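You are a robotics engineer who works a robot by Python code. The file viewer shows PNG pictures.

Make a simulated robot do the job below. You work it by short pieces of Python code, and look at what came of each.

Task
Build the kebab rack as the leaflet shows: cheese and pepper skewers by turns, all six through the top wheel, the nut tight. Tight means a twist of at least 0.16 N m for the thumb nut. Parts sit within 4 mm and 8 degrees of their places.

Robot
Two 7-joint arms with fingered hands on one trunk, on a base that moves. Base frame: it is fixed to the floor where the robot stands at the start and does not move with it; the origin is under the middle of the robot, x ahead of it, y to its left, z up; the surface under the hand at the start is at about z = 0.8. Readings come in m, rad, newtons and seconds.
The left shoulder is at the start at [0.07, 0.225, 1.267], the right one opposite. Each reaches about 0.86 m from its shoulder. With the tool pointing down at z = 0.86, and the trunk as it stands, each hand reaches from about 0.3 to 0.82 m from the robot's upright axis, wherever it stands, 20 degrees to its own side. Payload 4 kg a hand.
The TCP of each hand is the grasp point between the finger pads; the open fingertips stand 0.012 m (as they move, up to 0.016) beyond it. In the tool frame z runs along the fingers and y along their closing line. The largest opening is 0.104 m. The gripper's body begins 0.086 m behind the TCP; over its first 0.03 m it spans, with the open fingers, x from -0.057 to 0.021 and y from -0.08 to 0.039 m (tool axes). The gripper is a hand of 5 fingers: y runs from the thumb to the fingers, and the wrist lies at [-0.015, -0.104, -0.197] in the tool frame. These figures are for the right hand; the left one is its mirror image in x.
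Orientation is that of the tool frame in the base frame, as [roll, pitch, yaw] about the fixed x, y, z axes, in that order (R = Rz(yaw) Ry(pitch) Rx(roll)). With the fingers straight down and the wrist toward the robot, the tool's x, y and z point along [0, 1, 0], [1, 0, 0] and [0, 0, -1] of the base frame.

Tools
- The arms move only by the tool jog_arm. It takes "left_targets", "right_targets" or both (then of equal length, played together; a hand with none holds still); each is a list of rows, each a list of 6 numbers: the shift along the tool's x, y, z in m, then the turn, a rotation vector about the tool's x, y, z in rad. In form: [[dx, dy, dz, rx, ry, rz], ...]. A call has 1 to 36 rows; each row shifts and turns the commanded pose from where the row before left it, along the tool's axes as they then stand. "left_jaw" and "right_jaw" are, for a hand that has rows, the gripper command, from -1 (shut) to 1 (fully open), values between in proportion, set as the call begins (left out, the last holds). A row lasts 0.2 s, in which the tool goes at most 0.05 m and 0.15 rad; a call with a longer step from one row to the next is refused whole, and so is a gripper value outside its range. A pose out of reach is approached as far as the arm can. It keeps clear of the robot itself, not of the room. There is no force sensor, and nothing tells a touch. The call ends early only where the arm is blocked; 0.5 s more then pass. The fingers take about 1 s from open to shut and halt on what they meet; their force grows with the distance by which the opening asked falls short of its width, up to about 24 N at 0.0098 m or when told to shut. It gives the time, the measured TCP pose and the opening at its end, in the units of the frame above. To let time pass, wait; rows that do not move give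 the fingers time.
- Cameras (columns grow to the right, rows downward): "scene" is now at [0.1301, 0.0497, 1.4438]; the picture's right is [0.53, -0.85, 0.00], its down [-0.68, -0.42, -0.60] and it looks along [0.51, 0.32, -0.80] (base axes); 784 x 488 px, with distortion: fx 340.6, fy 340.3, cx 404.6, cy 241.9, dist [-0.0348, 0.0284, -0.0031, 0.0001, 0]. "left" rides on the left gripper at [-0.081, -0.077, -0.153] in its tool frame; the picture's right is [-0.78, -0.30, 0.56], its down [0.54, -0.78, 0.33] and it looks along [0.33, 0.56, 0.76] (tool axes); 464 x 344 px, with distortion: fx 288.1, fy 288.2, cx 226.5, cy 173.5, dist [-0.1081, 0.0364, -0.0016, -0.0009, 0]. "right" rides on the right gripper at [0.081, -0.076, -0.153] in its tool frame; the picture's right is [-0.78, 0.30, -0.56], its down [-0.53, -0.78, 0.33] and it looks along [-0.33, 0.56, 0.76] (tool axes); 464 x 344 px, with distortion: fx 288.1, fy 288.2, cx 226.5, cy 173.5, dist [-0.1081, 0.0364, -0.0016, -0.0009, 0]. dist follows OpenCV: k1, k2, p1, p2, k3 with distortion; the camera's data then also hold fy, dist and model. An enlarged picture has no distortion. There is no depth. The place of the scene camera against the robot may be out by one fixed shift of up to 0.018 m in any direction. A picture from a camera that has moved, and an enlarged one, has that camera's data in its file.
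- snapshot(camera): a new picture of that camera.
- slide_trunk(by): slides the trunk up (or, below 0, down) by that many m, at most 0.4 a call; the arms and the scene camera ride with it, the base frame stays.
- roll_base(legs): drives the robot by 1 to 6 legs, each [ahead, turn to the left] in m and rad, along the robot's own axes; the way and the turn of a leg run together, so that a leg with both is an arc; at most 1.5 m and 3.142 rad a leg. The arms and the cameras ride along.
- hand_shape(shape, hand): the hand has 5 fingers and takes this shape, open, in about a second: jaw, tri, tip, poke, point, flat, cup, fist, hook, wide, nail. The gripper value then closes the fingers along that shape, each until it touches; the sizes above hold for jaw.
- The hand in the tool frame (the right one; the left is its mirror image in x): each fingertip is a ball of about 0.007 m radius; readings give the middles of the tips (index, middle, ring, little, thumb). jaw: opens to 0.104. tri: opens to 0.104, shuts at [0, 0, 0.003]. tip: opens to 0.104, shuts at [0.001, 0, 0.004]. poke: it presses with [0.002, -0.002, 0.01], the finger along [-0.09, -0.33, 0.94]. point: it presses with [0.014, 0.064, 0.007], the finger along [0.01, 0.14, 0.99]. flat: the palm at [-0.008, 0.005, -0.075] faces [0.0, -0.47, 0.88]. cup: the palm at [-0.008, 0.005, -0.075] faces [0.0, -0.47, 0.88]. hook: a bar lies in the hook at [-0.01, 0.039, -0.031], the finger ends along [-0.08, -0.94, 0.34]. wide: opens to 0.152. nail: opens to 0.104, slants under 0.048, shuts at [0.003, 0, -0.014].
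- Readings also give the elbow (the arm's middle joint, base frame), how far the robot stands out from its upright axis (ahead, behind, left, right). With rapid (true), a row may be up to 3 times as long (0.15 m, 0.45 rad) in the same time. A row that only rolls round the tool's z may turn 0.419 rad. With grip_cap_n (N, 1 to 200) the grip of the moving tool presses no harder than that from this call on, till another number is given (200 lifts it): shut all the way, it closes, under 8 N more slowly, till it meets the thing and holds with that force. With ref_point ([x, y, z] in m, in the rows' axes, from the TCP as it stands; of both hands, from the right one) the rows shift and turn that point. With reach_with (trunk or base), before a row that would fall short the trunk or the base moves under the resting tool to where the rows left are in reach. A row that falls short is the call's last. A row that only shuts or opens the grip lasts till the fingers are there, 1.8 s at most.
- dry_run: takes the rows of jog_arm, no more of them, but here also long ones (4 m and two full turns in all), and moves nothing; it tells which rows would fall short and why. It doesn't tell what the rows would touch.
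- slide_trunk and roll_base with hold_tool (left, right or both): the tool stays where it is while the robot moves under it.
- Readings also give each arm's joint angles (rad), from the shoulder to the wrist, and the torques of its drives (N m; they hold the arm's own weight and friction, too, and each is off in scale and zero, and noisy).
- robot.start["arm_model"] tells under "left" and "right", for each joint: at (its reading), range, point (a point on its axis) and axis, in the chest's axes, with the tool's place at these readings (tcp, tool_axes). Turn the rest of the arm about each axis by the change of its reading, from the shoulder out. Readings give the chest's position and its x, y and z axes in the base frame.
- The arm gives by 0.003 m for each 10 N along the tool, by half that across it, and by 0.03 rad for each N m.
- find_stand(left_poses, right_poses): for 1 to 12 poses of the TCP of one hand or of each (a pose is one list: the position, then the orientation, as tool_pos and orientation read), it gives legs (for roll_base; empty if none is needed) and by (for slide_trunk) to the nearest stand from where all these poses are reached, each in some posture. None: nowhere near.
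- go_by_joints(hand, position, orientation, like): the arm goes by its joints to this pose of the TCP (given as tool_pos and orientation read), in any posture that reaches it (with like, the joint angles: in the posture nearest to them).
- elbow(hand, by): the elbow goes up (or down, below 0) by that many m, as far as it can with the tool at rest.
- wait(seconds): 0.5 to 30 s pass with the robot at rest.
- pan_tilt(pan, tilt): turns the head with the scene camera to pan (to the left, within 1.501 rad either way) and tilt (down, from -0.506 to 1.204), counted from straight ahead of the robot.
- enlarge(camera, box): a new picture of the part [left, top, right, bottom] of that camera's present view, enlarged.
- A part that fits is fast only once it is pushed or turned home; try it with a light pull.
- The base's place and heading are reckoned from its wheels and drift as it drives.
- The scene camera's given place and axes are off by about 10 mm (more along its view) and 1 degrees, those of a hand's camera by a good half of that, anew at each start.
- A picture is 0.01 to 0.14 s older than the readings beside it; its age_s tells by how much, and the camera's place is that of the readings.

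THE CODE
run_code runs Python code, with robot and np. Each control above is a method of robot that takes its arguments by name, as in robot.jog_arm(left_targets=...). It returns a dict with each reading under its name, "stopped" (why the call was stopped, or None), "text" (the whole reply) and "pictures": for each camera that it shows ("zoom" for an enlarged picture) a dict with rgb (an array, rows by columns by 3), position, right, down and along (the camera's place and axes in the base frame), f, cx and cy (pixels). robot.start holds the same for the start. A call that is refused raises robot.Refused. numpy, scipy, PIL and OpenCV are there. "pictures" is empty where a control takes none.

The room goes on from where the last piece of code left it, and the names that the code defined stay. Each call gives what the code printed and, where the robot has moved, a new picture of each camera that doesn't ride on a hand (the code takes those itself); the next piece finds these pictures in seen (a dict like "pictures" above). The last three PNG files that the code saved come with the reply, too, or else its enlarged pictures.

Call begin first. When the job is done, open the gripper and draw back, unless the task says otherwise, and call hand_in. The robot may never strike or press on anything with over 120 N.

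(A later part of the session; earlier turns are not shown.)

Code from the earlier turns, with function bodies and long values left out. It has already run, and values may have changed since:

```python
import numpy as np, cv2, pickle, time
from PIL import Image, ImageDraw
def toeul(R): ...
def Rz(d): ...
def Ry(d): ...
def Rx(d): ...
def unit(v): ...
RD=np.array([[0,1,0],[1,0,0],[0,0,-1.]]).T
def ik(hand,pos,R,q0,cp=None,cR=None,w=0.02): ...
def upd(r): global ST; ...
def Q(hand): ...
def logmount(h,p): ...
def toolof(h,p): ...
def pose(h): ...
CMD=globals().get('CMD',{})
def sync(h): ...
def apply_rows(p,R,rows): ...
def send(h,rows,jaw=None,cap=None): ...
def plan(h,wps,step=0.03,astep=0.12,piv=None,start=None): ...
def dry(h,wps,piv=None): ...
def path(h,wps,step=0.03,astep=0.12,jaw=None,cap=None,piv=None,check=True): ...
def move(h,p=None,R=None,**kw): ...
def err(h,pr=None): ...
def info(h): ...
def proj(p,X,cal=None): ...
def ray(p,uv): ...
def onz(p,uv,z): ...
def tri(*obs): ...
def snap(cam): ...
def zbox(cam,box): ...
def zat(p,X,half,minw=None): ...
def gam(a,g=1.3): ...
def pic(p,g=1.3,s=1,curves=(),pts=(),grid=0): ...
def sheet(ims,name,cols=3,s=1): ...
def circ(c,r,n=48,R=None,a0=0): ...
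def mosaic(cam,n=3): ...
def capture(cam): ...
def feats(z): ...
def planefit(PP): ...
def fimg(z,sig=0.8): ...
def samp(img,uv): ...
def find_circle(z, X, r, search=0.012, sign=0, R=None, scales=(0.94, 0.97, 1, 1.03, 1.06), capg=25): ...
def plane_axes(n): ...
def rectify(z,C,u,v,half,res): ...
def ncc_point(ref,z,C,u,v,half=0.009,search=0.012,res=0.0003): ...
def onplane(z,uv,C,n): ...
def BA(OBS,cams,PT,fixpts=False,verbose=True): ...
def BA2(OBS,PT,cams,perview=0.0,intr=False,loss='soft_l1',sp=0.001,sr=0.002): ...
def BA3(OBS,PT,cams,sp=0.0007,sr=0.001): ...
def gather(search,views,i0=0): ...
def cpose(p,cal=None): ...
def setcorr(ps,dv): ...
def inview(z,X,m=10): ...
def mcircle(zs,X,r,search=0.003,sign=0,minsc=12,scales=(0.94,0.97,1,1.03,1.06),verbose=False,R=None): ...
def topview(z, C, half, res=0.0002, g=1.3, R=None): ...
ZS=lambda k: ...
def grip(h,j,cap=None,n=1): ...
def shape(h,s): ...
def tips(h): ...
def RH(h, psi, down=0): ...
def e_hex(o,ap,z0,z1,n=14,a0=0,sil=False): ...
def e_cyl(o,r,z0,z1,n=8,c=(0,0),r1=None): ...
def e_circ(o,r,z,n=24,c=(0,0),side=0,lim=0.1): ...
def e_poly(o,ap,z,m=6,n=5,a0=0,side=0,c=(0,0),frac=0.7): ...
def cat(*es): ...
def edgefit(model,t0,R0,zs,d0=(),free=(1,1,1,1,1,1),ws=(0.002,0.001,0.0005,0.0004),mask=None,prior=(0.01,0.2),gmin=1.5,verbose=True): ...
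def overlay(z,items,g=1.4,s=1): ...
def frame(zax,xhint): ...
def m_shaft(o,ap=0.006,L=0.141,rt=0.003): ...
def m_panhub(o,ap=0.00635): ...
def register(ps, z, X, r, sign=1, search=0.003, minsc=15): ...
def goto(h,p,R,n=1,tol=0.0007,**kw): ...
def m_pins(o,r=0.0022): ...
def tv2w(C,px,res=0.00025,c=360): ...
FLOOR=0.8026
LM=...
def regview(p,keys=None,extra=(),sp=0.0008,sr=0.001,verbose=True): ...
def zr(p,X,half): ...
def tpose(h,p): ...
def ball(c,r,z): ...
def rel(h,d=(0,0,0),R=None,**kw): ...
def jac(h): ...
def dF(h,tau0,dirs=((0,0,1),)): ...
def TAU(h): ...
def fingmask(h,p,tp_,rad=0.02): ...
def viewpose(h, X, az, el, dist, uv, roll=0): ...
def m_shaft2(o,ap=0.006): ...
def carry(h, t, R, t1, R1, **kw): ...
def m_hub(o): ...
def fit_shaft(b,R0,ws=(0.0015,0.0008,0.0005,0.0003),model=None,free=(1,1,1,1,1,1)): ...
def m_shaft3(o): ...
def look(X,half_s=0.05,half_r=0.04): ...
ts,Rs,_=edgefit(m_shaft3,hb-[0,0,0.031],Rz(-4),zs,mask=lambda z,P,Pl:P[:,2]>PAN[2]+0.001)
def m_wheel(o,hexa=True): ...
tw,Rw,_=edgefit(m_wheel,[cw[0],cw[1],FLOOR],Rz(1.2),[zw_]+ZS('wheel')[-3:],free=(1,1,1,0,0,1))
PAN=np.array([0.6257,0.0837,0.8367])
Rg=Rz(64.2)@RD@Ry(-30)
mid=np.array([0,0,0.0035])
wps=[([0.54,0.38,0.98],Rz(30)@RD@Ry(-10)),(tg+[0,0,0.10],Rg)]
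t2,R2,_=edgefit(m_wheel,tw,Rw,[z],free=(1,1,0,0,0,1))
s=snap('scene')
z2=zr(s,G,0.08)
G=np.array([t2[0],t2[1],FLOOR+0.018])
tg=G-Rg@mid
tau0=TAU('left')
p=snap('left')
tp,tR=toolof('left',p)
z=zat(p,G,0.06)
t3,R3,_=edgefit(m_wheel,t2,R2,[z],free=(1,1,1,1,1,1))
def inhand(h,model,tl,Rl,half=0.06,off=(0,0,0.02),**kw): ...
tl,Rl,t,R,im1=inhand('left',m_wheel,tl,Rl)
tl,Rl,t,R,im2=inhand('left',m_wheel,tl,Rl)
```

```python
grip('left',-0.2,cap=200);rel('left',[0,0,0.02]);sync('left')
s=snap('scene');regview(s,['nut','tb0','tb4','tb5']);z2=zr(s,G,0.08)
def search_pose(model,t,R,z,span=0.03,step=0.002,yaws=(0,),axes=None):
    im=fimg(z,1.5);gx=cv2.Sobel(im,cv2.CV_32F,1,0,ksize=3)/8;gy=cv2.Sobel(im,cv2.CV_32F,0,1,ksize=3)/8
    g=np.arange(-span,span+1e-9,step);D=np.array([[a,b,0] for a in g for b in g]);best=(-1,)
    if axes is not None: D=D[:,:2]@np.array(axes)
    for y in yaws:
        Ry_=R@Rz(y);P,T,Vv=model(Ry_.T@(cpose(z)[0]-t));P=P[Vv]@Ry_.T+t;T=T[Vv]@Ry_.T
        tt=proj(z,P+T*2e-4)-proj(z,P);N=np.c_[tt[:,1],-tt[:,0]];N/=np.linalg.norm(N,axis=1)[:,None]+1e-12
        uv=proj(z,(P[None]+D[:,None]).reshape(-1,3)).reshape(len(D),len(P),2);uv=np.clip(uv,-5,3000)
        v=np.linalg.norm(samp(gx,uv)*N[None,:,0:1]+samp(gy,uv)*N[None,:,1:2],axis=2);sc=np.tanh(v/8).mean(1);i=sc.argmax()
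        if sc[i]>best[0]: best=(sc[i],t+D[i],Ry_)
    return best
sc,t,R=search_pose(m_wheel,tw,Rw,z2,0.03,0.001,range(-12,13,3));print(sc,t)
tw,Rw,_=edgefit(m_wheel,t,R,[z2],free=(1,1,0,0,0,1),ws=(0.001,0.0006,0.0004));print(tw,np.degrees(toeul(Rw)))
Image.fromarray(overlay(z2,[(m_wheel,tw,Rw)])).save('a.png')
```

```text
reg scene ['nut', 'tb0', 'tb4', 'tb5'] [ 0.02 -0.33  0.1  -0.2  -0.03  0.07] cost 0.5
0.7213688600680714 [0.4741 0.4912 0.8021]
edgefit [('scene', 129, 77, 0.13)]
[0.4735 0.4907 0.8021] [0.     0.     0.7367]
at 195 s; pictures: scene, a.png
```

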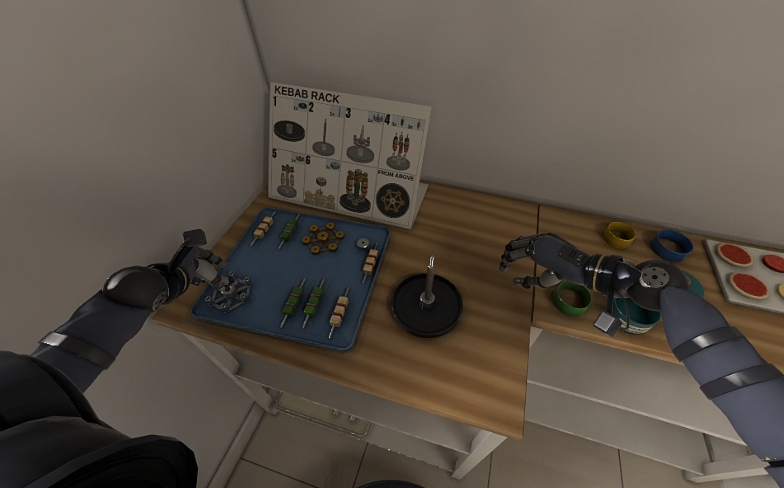

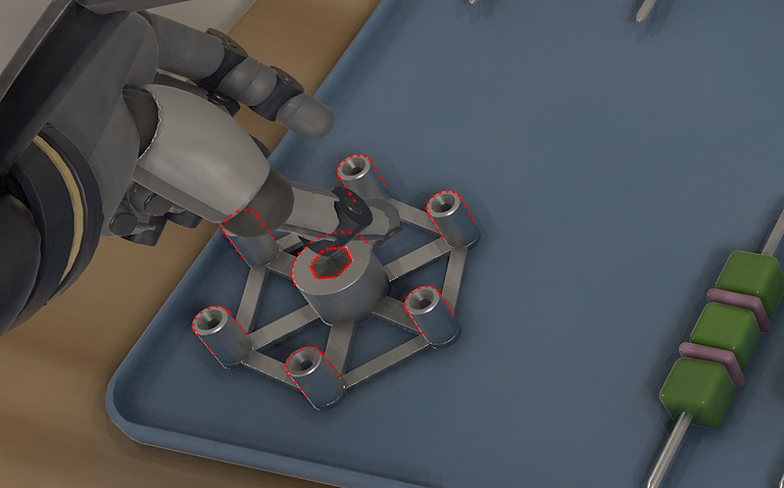

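```python
def jw(w): return float(np.clip(w/0.052-1,-1,1))
Rg=Rz(63.7)@RD@Ry(-28);G=np.array([tw[0],tw[1],FLOOR+0.017]);tg=G-Rg@mid
goto('left',tg+[0,0,0.025],Rg,step=0.015);info('left')
p=snap('left');tp,tR=toolof('left',p);z=zat(p,G,0.06)
t2,R2,_=edgefit(m_wheel,tw,Rw,[z],free=(1,1,0,0,0,1));print((t2-tw)*1000,np.degrees(toeul(R2)))
sync('left');tg=np.r_[t2[:2],G[2]]-Rg@mid+unit([Rg[0,0],Rg[1,0],0])*0.0005
move('left',tg,Rg,step=0.006,check=False)
tp,tR=pose('left');tl,Rl=tR.T@(t2-tp),tR.T@R2;ims=[]
for w in (0.040,0.031,0.027,0.0235,0.020):
    grip('left',jw(w),n=2)
    tl,Rl,t,R,im=inhand('left',m_wheel,tl,Rl,ws=(0.003,0.0015,0.0008,0.0004),verbose=False);ims.append(im)
    print(w,ST['left_width'],'hub',((tl+Rl@[0,0,0.017])*1000).round(1),np.degrees(toeul(R)).round(1),(tips('left')[[0,4]]*1000).round(1).tolist(),FITN)
    if np.linalg.norm(tl+Rl@[0,0,0.017]-mid)>0.005: break
sheet(ims[-4:],'a.png',2)
```

```text
left pos [0.4726 0.4907 0.8491] err mm [ 0.6  -0.71  1.36] deg [-0.17 -0.05  0.39] w 0.0404 elbow [0.0315, 0.3729, 1.0499] q [-0.66  0.62  0.53  1.93  0.41 -0.8   1.26] chest [0.1106, -0.0503, 1.268] out [0.638, 0.27, 0.607, 0.449]
edgefit [('left', 117, 86, 0.09)]
[-0.1403 -0.0012  0.    ] [0.     0.     0.7384]
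0.04 0.0406 hub [-0.6 -0.2  3.8] [ 0.6 -0.5  0.7] [[-0.6, 26.9, 4.2], [-0.4, -28.4, 3.8]] 83
0.031 0.0319 hub [-0.8 -0.3  3.7] [ 0.5 -0.4  0.7] [[0.0, 22.5, 3.9], [0.5, -23.8, 3.2]] 82
0.027 0.0272 hub [-1.  -0.3  3.6] [ 0.3 -0.3  0.5] [[-0.1, 18.7, 4.1], [-0.1, -20.4, 2.7]] 82
0.0235 0.025 hub [-1.1 -0.1  4.1] [ 0.3 -0.4 -0.1] [[-0.1, 18.7, 4.1], [0.2, -19.7, 2.3]] 82
0.02 0.0238 hub [-1.6  0.   4.1] [ 0.3 -0.2 -1.3] [[-0.1, 18.7, 4.1], [0.2, -19.7, 2.3]] 77
at 202 s; pictures: scene, a.png
```

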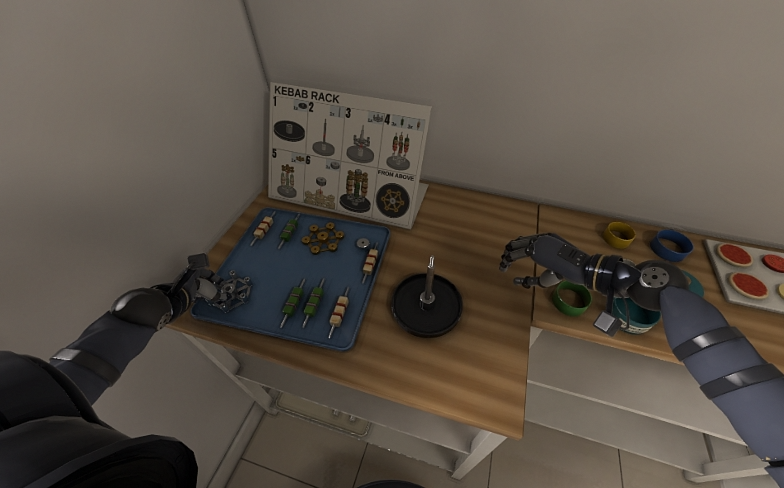

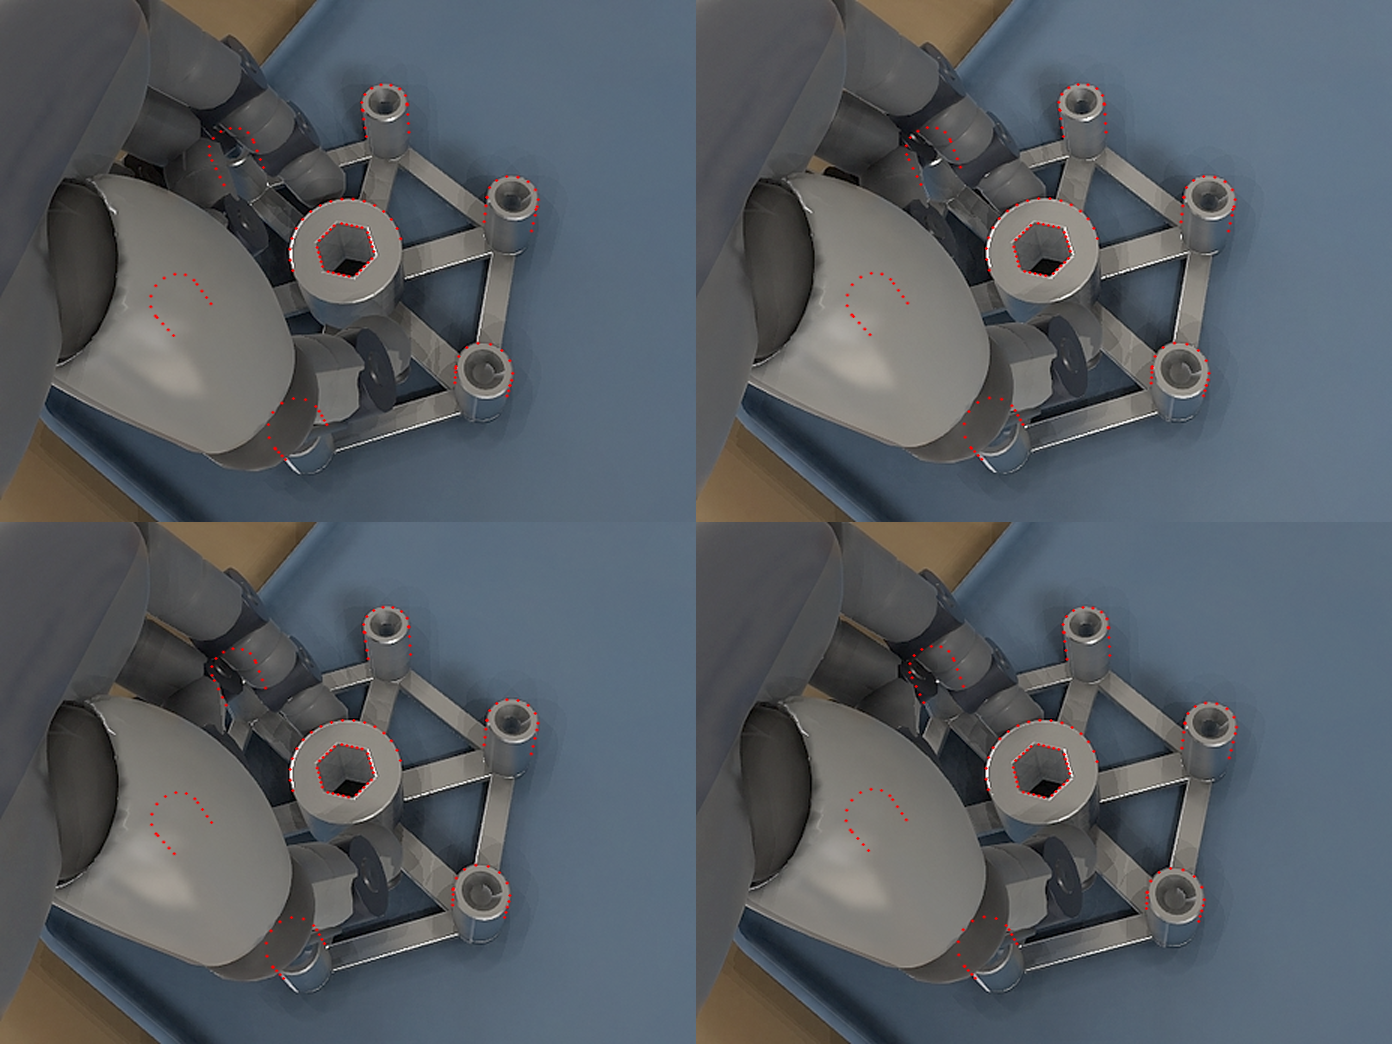

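```python
def chk(tag=''):
    global tl,Rl,t,R,im
    tl,Rl,t,R,im=inhand('left',m_wheel,tl,Rl,ws=(0.003,0.0015,0.0008,0.0004),verbose=False)
    print(tag,ST['left_width'],'hub',((tl+Rl@[0,0,0.017])*1000).round(1),t,np.degrees(toeul(R)).round(1),FITN)
upd(robot.wait(seconds=2));chk('wait')
rel('left',[0,0,0.01],step=0.005);chk('lift');im1=im
upd(robot.wait(seconds=2));chk('wait')
sheet([im1,im],'a.png',2)
```

```text
wait 0.0253 hub [-1.6 -0.   4. ] [0.4757 0.4909 0.802 ] [ 0.1 -0.1 -1.3] 76
lift 0.0147 hub [-0.2  0.7  5.9] [0.4764 0.4938 0.8105] [ 7.8 -4.9 -1. ] 26
wait 0.0167 hub [-0.2  1.3  6.5] [0.4798 0.4951 0.8096] [  9.4 -11.1  -1.3] 31
at 208 s; pictures: scene, a.png
```

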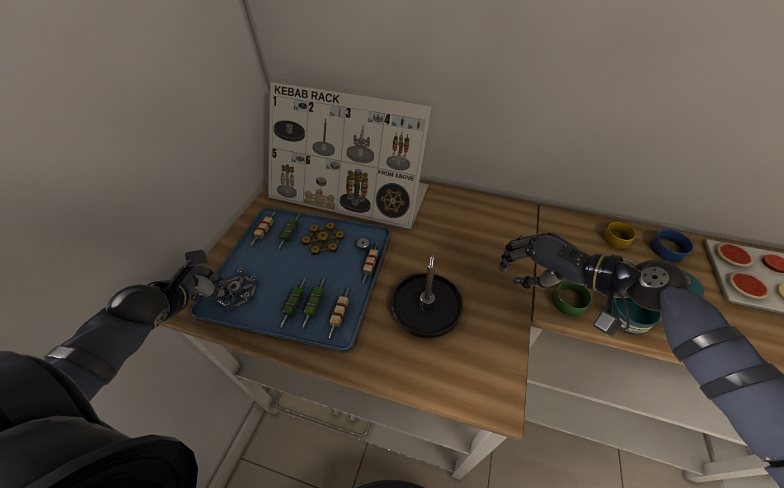

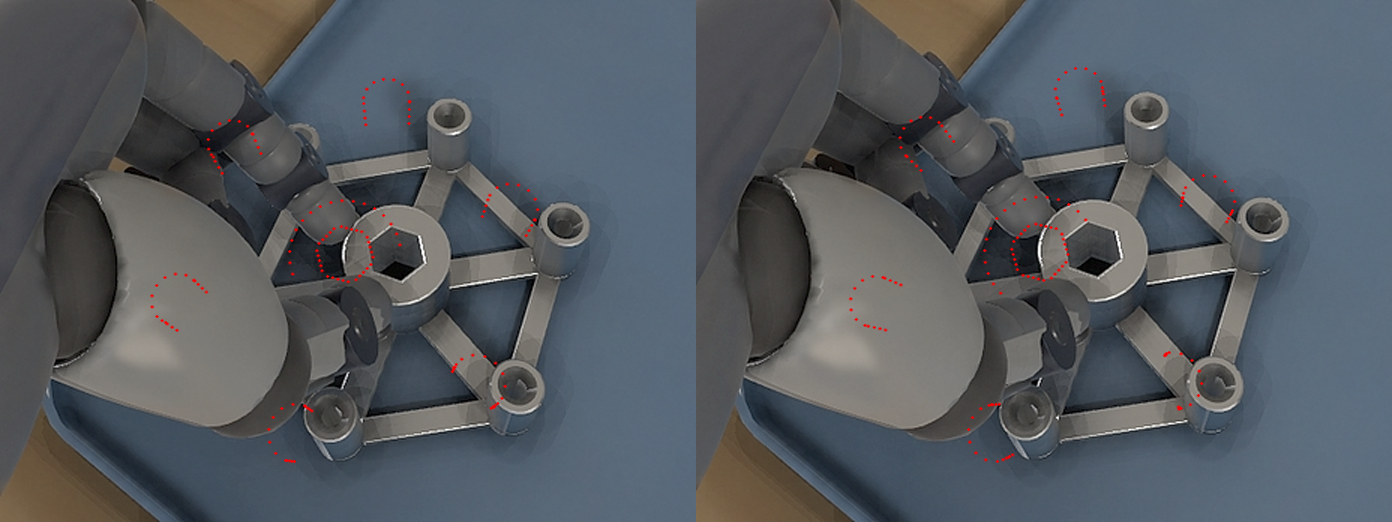

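```python
grip('left',jw(0.036));rel('left',[0,0,0.035],step=0.012);sync('left')
Rg=Rz(45)@RD
move('left',[0.485,0.47,0.90],Rg);shape('left','tri');grip('left',jw(0.038));sync('left')
s=snap('scene');regview(s,['nut','tb0','tb4','tb5']);z2=zr(s,tw,0.08)
p=snap('left');z=zat(p,tw,0.08)
sc,t,R=search_pose(m_wheel,tw,Rw,z,0.03,0.001,range(-12,13,3));print(sc,t)
tw,Rw,_=edgefit(m_wheel,t,R,[z],free=(1,1,0,0,0,1),ws=(0.001,0.0006,0.0004));print(tw,np.degrees(toeul(Rw)))
sheet([overlay(z,[(m_wheel,tw,Rw)],s=1.4),overlay(z2,[(m_wheel,tw,Rw)])],'a.png');info('left')
```

```text
reg scene ['nut', 'tb0', 'tb4', 'tb5'] [ 0.13 -0.18 -0.09 -0.26 -0.09  0.03] cost 0.4
0.7429808760182349 [0.4855 0.4847 0.8021]
edgefit [('left', 133, 88, 0.11)]
[0.4848 0.4841 0.8021] [ 0.      0.     -7.2731]
left pos [0.4862 0.4694 0.9002] err mm [0. 0. 0.] deg [0. 0. 0.] w 0.0358 elbow [0.0942, 0.4615, 1.1254] q [-0.65  1.04  0.4   2.07  0.46 -1.2   1.15] chest [0.1103, -0.0514, 1.2651] out [0.637, 0.27, 0.586, 0.449]
at 215 s; pictures: scene, a.png
```

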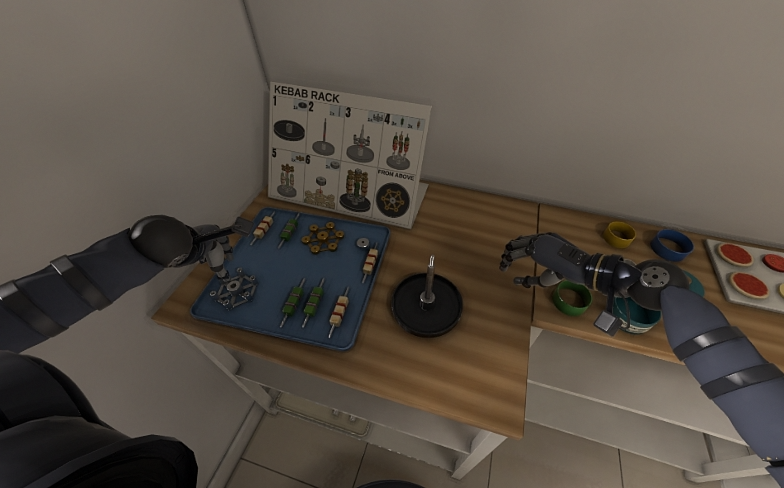

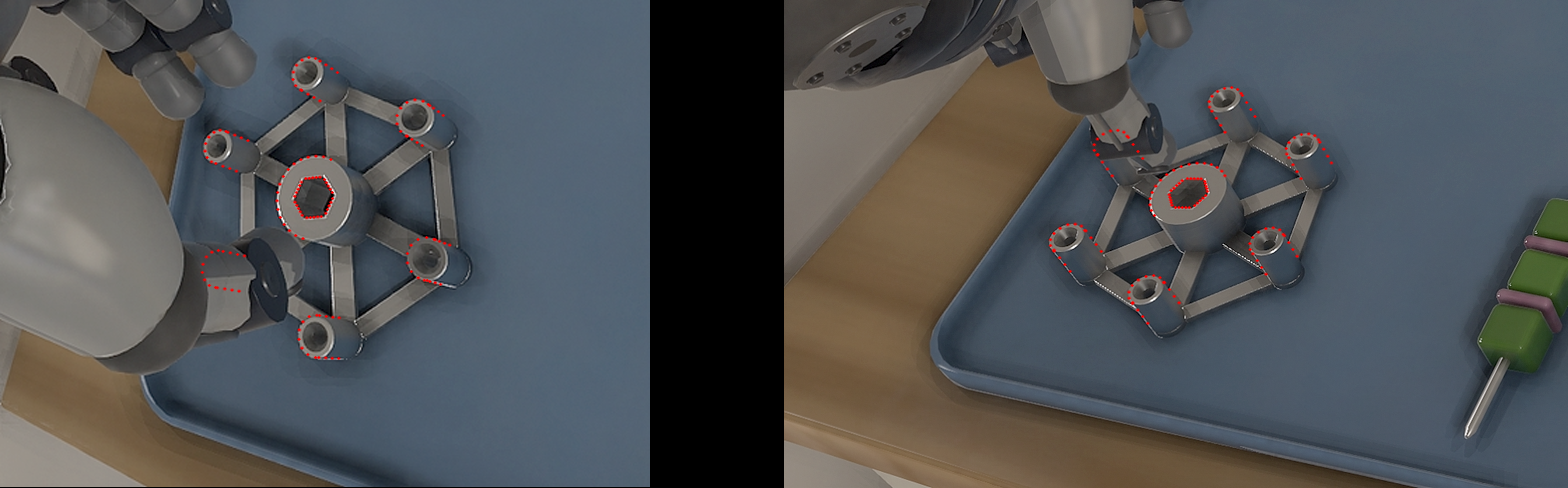

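```python
Rg=Rz(39.7)@RD;G=np.array([tw[0],tw[1],FLOOR+0.0172]);mid=np.array([0,0.0005,0.0035]);tg=G-Rg@mid
goto('left',tg+[0,0,0.022],Rg,step=0.015)
p=snap('left');tp,tR=toolof('left',p);z=zat(p,G,0.06)
t2,R2,_=edgefit(m_wheel,tw,Rw,[z],free=(1,1,0,0,0,1));print((t2-tw)*1000,np.degrees(toeul(R2)))
sync('left');tg=np.r_[t2[:2],G[2]]-Rg@mid
move('left',tg+[0,0,0.010],Rg,step=0.006,check=False);tau0=TAU('left');move('left',tg,Rg,step=0.004,check=False);print(dF('left',tau0));info('left')
tp,tR=pose('left');tl,Rl=tR.T@(t2-tp),tR.T@R2;chk('open');ims=[im]
for w in (0.029,0.024,0.019):
    grip('left',jw(w),n=2);chk(w);print((tips('left')[[0,1,4]]*1000).round(1).tolist())
ims.append(im)
rel('left',[0,0,0.01],step=0.005);chk('lift');ims.append(im)
upd(robot.wait(seconds=1));chk('wait');ims.append(im)
sheet(ims,'a.png',2)
```

```text
edgefit [('left', 125, 89, 0.1)]
[1.0578 0.7692 0.    ] [ 0.      0.     -7.1815]
[2.1411]
left pos [0.4845 0.484  0.8241] err mm [-0.91 -0.58  0.82] deg [ 0.12 -0.13 -0.16] w 0.0359 elbow [0.0981, 0.4514, 1.1052] q [-0.58  0.98  0.22  1.86  0.38 -0.94  1.07] chest [0.1098, -0.0505, 1.2659] out [0.637, 0.27, 0.597, 0.449]
open 0.0359 hub [-0.8  1.2  4.7] [0.486  0.4841 0.8025] [-0.1 -0.4 -6.7] 78
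0.029 0.0259 hub [-1.6  2.7  2.7] [0.4878 0.4847 0.8028] [-0.1  0.1 -7.2] 70
[[-7.8, 19.2, 3.5], [9.1, 20.5, 3.6], [-0.2, -17.9, 1.7]]
0.024 0.0224 hub [-1.5  2.3  2.9] [0.4874 0.4843 0.8029] [-0.4 -0.  -7.2] 73
[[-8.8, 18.8, 3.9], [8.8, 19.3, 3.7], [-0.1, -17.3, 2.7]]
0.019 0.0226 hub [-1.8  1.8  2.2] [0.4869 0.4836 0.803 ] [-1.   0.2 -7.6] 69
[[-9.0, 17.9, 4.4], [9.3, 17.3, 2.9], [-0.4, -16.3, 2.6]]
lift 0.0213 hub [-1.9  1.7  3.1] [0.4868 0.4849 0.8124] [-2.5 -0.1 -7.3] 81
wait 0.0196 hub [-1.7  1.9  3.7] [0.4866 0.4849 0.8117] [-3.1  0.7 -7.4] 71
at 224 s; pictures: scene, a.png
```

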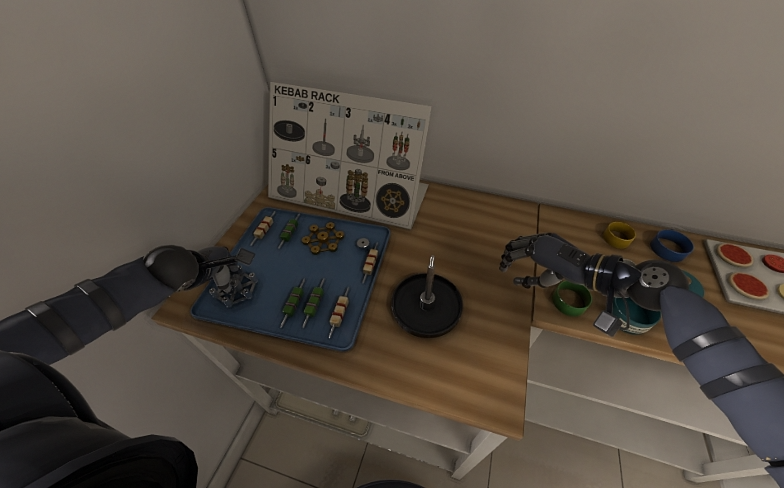

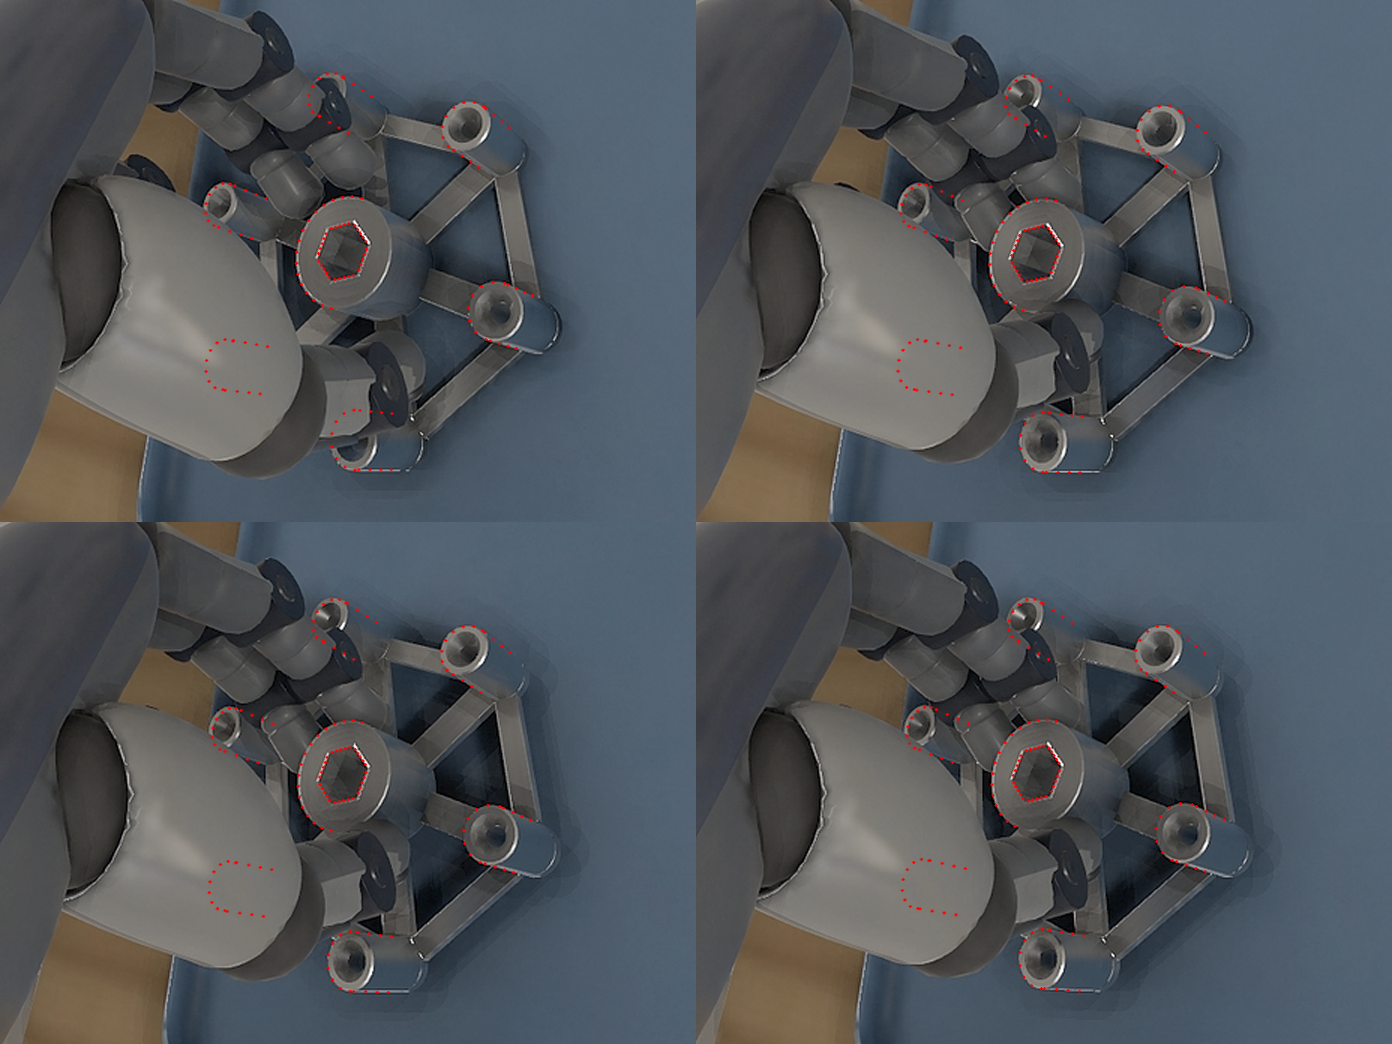

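```python
grip('left',-1,cap=16,n=2);chk('tight');print((tips('left')[[0,1,4]]*1000).round(1).tolist());im1=im
upd(robot.wait(seconds=2));chk('wait');print((tips('left')[[0,1,4]]*1000).round(1).tolist())
sheet([im1,im],'a.png',2)
```

```text
tight 0.0197 hub [-2.6  2.1  3.4] [0.4873 0.4843 0.812 ] [-3.1  0.7 -8. ] 76
[[-10.0, 17.8, 4.5], [9.3, 16.8, 2.7], [-1.0, -15.2, 0.8]]
wait 0.0191 hub [-2.3  2.5  3.7] [0.4875 0.4846 0.8118] [-3.8  0.5 -7.5] 64
[[-10.0, 17.8, 4.5], [8.9, 14.7, 2.8], [-1.0, -15.2, 0.8]]
at 227 s; pictures: scene, a.png
```

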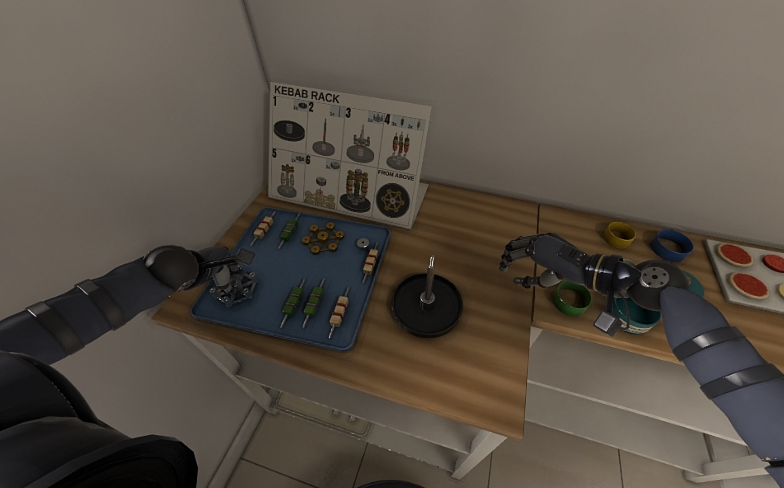

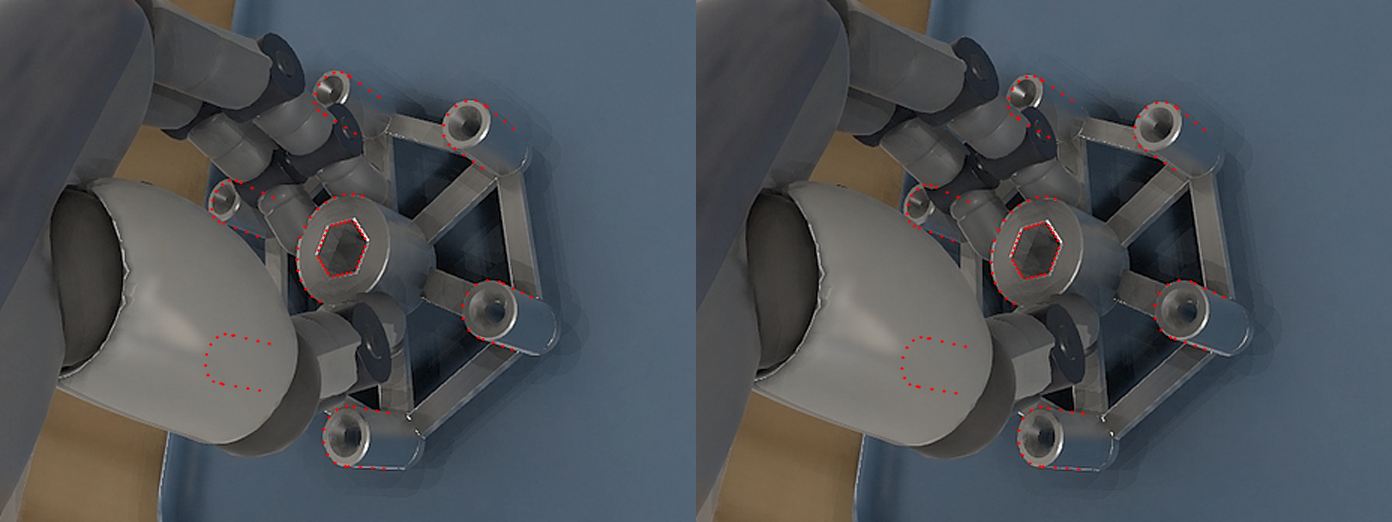

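```python
def both(lw,rw,step=0.03,astep=0.12,**kw):
    for h,w in (('left',lw),('right',rw)):
        t_=dry(h,w)
        if not t_.startswith('every row'): raise RuntimeError(t_)
    a=plan('left',lw,step,astep);b=plan('right',rw,step,astep);n=max(len(a),len(b));a+=[[0.]*6]*(n-len(a));b+=[[0.]*6]*(n-len(b))
    for i in range(0,n,36):
        r=upd(robot.jog_arm(left_targets=a[i:i+36],right_targets=b[i:i+36],**kw))
        CMD['left']=apply_rows(*CMD['left'],a[i:i+36]);CMD['right']=apply_rows(*CMD['right'],b[i:i+36])
        if r.get('stopped'): sync('left');sync('right');raise RuntimeError(r['stopped'])
tp,tR=sync('left');sync('right')
Rt=Rz(-64.17)@Rl.T;TIPZ=0.975
pt=np.r_[PAN[:2],TIPZ+0.012]-Rt@tl
vp=viewpose('right',np.r_[PAN[:2],0.955],78,22,0.29,(125,125));print(vp[0])
both([(tp+[0,0,0.05],None),([0.54,0.36,0.96],Rz(15)@RD),([0.58,0.22,1.03],Rt),(pt+[0,0,0.015],Rt),(pt,Rt)],[vp],step=0.025)
info('left');chk('over')
s=snap('scene');r_=snap('right');regview(s,['nut','pan','tb0','tb5']);regview(r_,['nut','tb0','tb4','tb5'])
za=zr(s,t,0.06);zb=zr(r_,t,0.055)
sheet([overlay(za,[(m_wheel,t,R),(m_shaft3,ts,Rs)]),overlay(zb,[(m_wheel,t,R),(m_shaft3,ts,Rs)],s=1.5),im,pic(r_,s=1.5)],'a.png',2)
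```

```text
[ 0.6835 -0.0532  0.9806]
left pos [0.6248 0.0859 1.0085] err mm [ 1.04 -0.61  0.85] deg [-0.02  0.1  -0.01] w 0.0182 elbow [0.3659, 0.3575, 1.063] q [ 0.68  0.63 -0.72  2.12  0.56 -1.54  0.62] chest [0.1106, -0.0505, 1.2646] out [0.633, 0.27, 0.487, 0.452]
over 0.0182 hub [-2.8  2.6  4. ] [0.6262 0.0823 0.9875] [ -1.8  -0.1 -64.1] 74
reg scene ['nut', 'pan'] [ 0.08 -0.4   0.26 -0.5  -0.08  0.63] cost 0.8
reg right ['nut', 'tb0', 'tb5'] [ 1.5  -0.7  -0.61 -0.51 -0.43 -1.45] cost 4.1
at 232 s; pictures: scene, a.png
```

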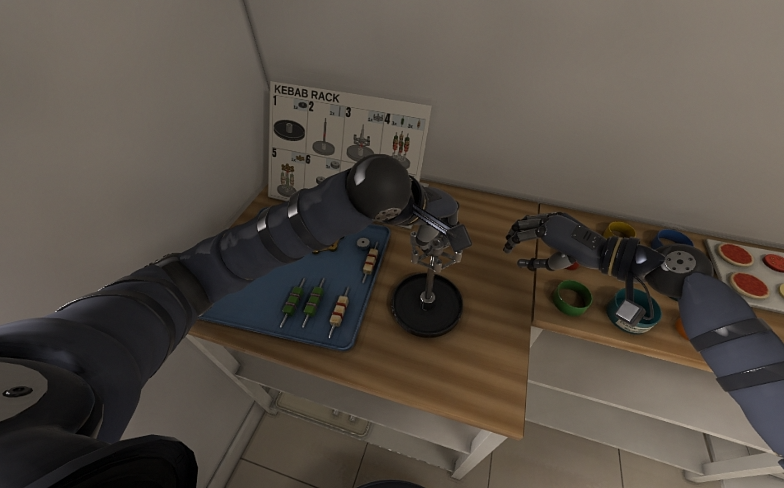

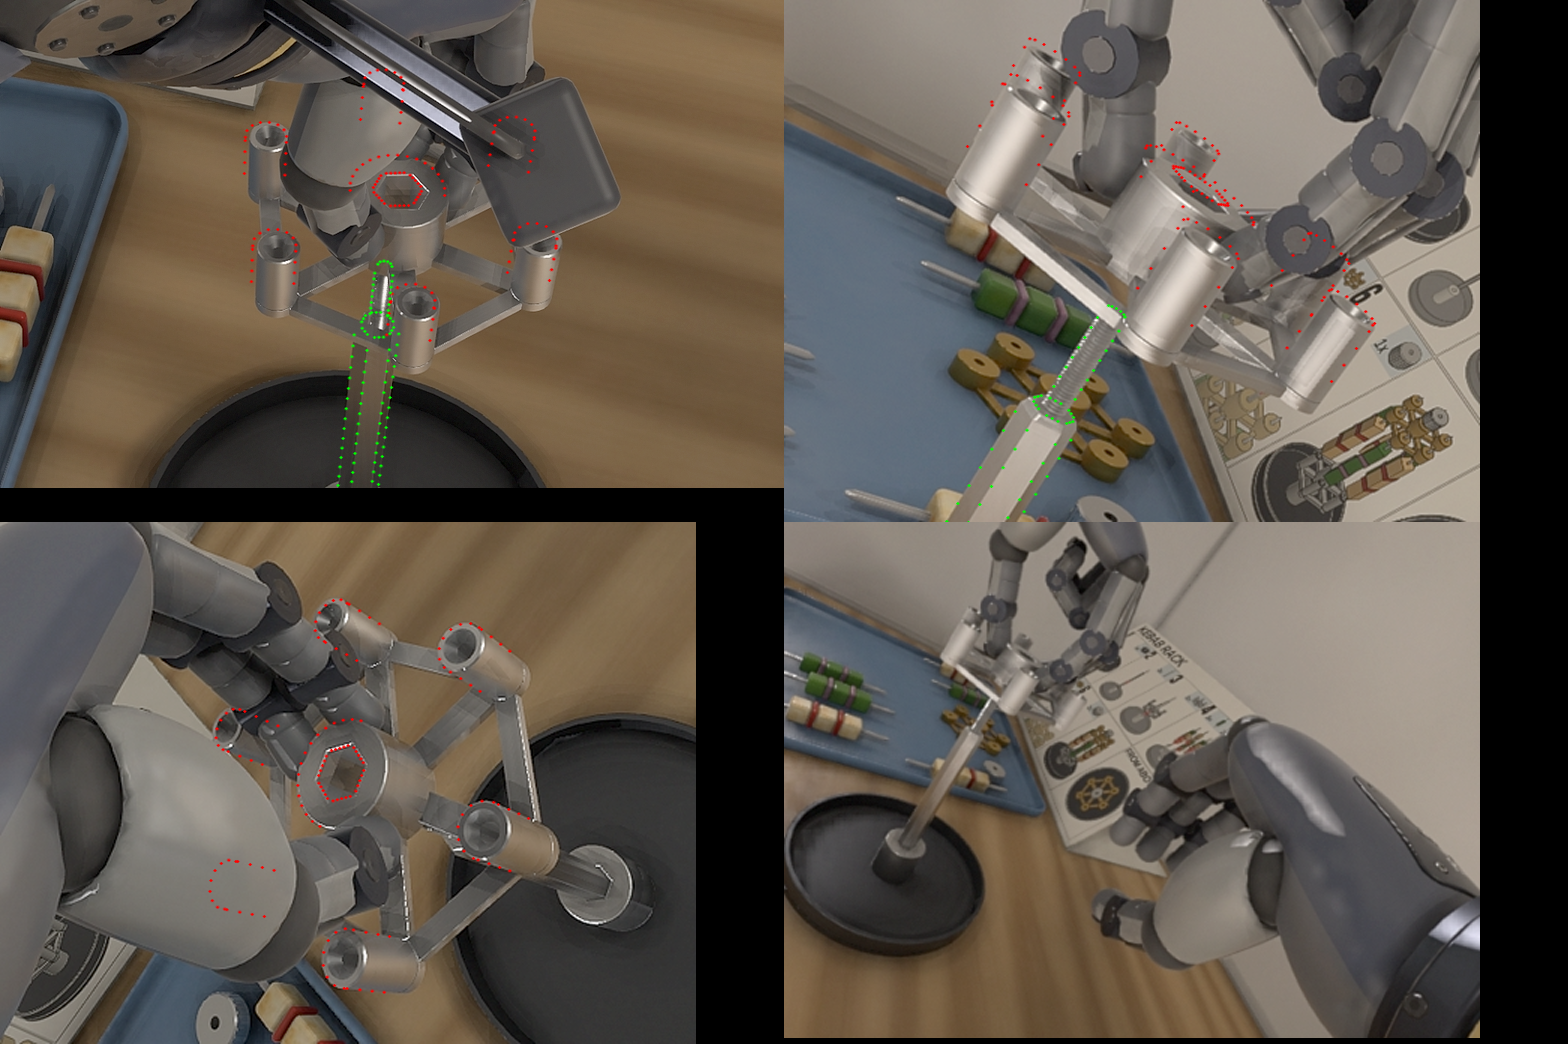

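```python
DVR=r_['dv'].copy();DVS=s['dv'].copy()
def m_wheel2(o):
    es=[e_circ(o,0.0135,0.0232,30,side=-1,lim=-0.2),e_poly(o,0.00635,0.0235,a0=0),e_cyl(o,0.0135,0.008,0.02,4)]
    for k in range(6):
        a=np.radians(30+60*k);c=(0.042*np.cos(a),0.042*np.sin(a))
        es+=[e_circ(o,0.0058,0.0243,14,c=c,side=-1,lim=0.3),e_cyl(o,0.006,0.005,0.022,7,c=c),e_circ(o,0.0058,0.0003,14,c=c,side=1,lim=0.4)]
    return cat(*es)
def views(X,hs=0.06,hr=0.055,h='right'):
    s=snap('scene');r_=snap(h);s['dv']=DVS;r_['dv']=DVR;setcorr([s],DVS);setcorr([r_],DVR)
    return s,r_,zr(s,X,hs),zr(r_,X,hr)
def meas_wheel(t,R,show=True):
    global ts,Rs
    s,r_,za,zb=views(t+[0,0,0.005]);zc=zr(r_,np.r_[PAN[:2],t[2]-0.03],0.035)
    t,R,_=edgefit(m_wheel2,t,R,[za,zb],ws=(0.003,0.0015,0.0008,0.0004),verbose=False);n=FITN
    ts,Rs,_=edgefit(m_shaft,ts,Rs,[za,zc],free=(1,1,0,0,0,0),ws=(0.0015,0.0008,0.0004),verbose=False,mask=lambda z,P,Pl:(P[:,2]<t[2]-0.004)&(P[:,2]>PAN[2]+0.002))
    ax=ts+Rs[:,2]*(t[2]-ts[2]);print(n,FITN,'z %.4f'%t[2],'off mm',((t-ax)[:2]*1000).round(2),'tilt/yaw',np.degrees(toeul(R)).round(2),'axis',ax)
    if show: sheet([overlay(za,[(m_wheel2,t,R),(m_shaft,ts,Rs)]),overlay(zb,[(m_wheel2,t,R),(m_shaft,ts,Rs)],s=1.5)],'a.png',2)
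    return t,R,ax
t,R,ax=meas_wheel(t,R)
RW=Rz(-64.17)
for zt_ in (0.980,0.960,0.951):
    t1=np.r_[ax[:2],zt_];carry('left',t,R,t1,RW,step=0.007,check=False);t,R,ax=meas_wheel(t1,RW)
    if np.linalg.norm((t-ax)[:2])>0.003: break
```

```text
140 68 z 0.9866 off mm [ 0.59 -2.58] tilt/yaw [ -1.22  -0.22 -64.15] axis [0.626  0.0835 0.9866]
151 63 z 0.9794 off mm [ 0.1  -1.33] tilt/yaw [ -0.16  -1.14 -62.45] axis [0.626  0.0834 0.9794]
132 77 z 0.9593 off mm [0.11 0.19] tilt/yaw [ -0.25   0.36 -64.04] axis [0.6261 0.0835 0.9593]
135 79 z 0.9515 off mm [-0.98  0.72] tilt/yaw [  0.09  -0.19 -64.94] axis [0.6261 0.0835 0.9515]
at 235 s; pictures: scene, a.png
```

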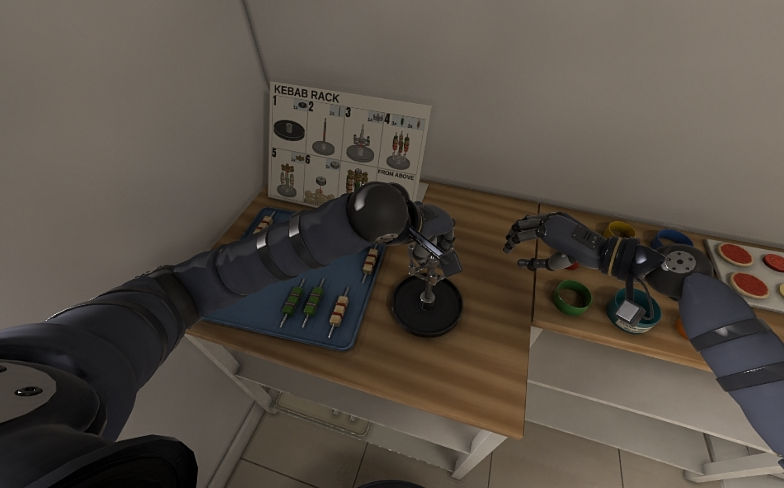

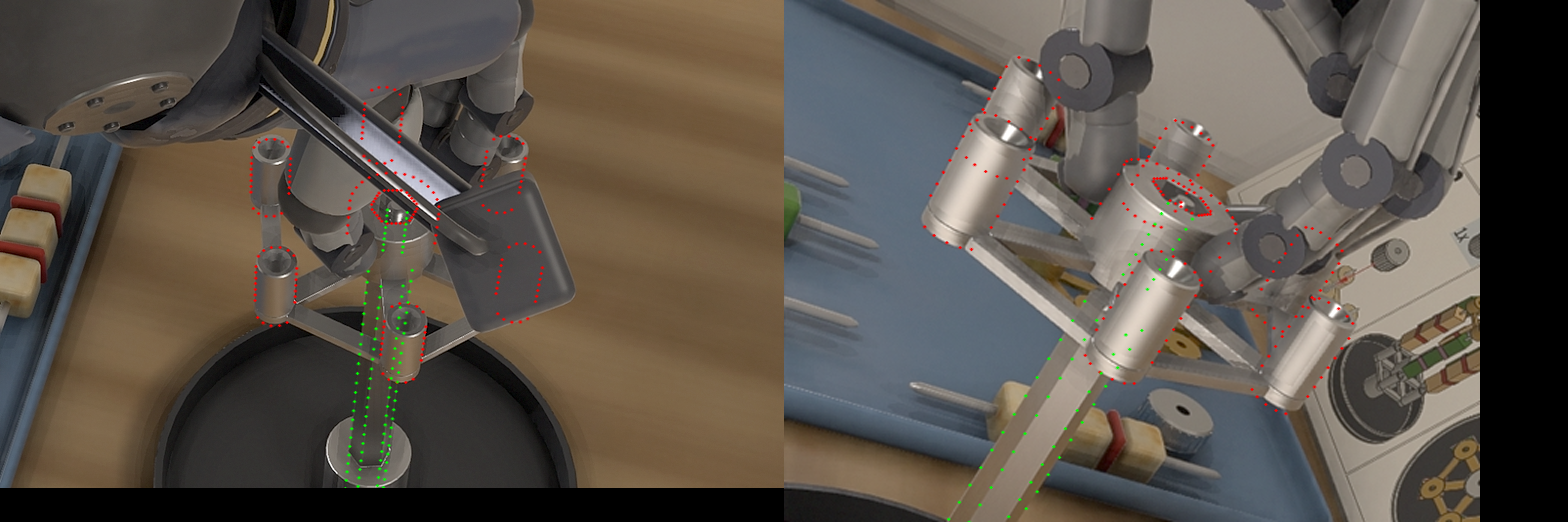

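```python
tau0=TAU('left')
for i in range(9):
    d=np.r_[(ax-t)[:2]*0.5,-0.002 if i<5 else -0.004]
    rel('left',d);f=dF('left',tau0)[0];print('f',round(f,1),ST['left_width'],end=' ')
    z0=t[2];t,R,ax=meas_wheel(t+d,R)
    if f>3: break
```

```text
f 0.6 0.0178 127 76 z 0.9496 off mm [ 0.34 -0.47] tilt/yaw [  0.13   0.09 -65.03] axis [0.6259 0.0834 0.9496]
f 0.5 0.0178 125 67 z 0.9478 off mm [-0.41 -0.03] tilt/yaw [  0.43  -0.24 -65.09] axis [0.626  0.0835 0.9478]
f 0.4 0.0178 136 69 z 0.9456 off mm [0.18 0.45] tilt/yaw [  0.22   0.45 -64.99] axis [0.626  0.0835 0.9456]
f 0.2 0.0178 130 71 z 0.9434 off mm [-0.22  0.38] tilt/yaw [  1.49   0.76 -65.07] axis [0.6259 0.0834 0.9434]
f 0.5 0.0178 135 72 z 0.9415 off mm [ 0.15 -0.11] tilt/yaw [  1.26   0.96 -65.08] axis [0.6264 0.0835 0.9415]
f 0.1 0.0178 149 68 z 0.9373 off mm [0.6  0.25] tilt/yaw [  1.98   1.15 -65.07] axis [0.6264 0.0834 0.9373]
f 0.2 0.0178 153 75 z 0.9332 off mm [0.2  0.18] tilt/yaw [  1.8    1.39 -65.06] axis [0.6259 0.0833 0.9332]
f 0.6 0.0178 137 75 z 0.9297 off mm [ 0.03 -0.09] tilt/yaw [  1.44   1.1  -65.08] axis [0.626  0.0833 0.9297]
f 0.3 0.0178 141 69 z 0.9253 off mm [ 0.06 -0.29] tilt/yaw [  0.57   0.15 -65.1 ] axis [0.626  0.0833 0.9253]
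at 240 s; pictures: scene, a.png
```

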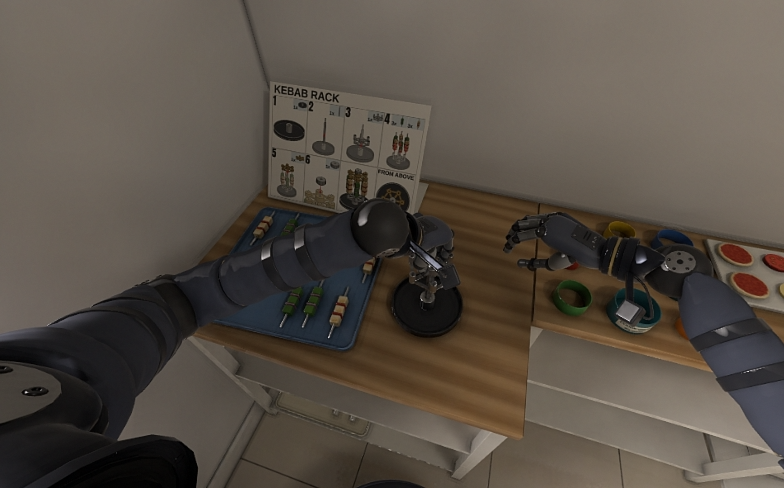

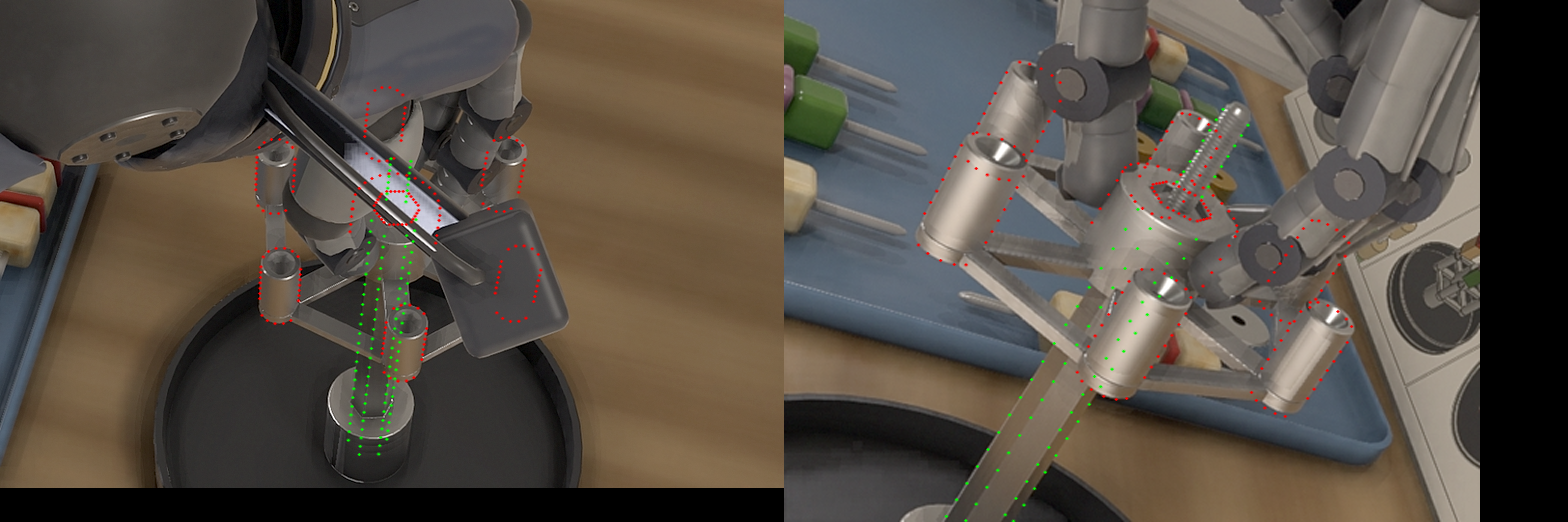

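```python
grip('left',-1,cap=9,n=1)
piv=tl+Rl@[0,0,0.0175]
for i in range(4):
    tp,tR=CMD['left'];R1=tR@Ry(-6.5);move('left',tp+tR@piv-R1@piv+np.r_[(np.r_[0.626,0.0835]-t[:2])*0.5,0],R1,astep=0.04,piv=piv,check=(i==0))
    print(ST['left_width'],dF('left',tau0).round(1),end=' ');t,R,ax=meas_wheel(t,R)
    if FITN<30: break
p=snap('left');sheet([pic(p,s=1.5),pic(snap('right'),s=1.5)],'b.png')
```

```text
0.0179 [0.1] 136 59 z 0.9256 off mm [-0.07 -0.49] tilt/yaw [  0.24  -2.61 -65.05] axis [0.6257 0.0834 0.9256]
0.0179 [0.1] 152 41 z 0.9251 off mm [-0.4  -0.79] tilt/yaw [ -0.1   -3.04 -65.02] axis [0.6254 0.0835 0.9251]
0.0189 [-0.5] 144 27 z 0.9247 off mm [ 0.24 -0.18] tilt/yaw [ -1.35  -3.48 -67.72] axis [0.6259 0.0839 0.9247]
at 243 s; pictures: scene, a.png, b.png
```

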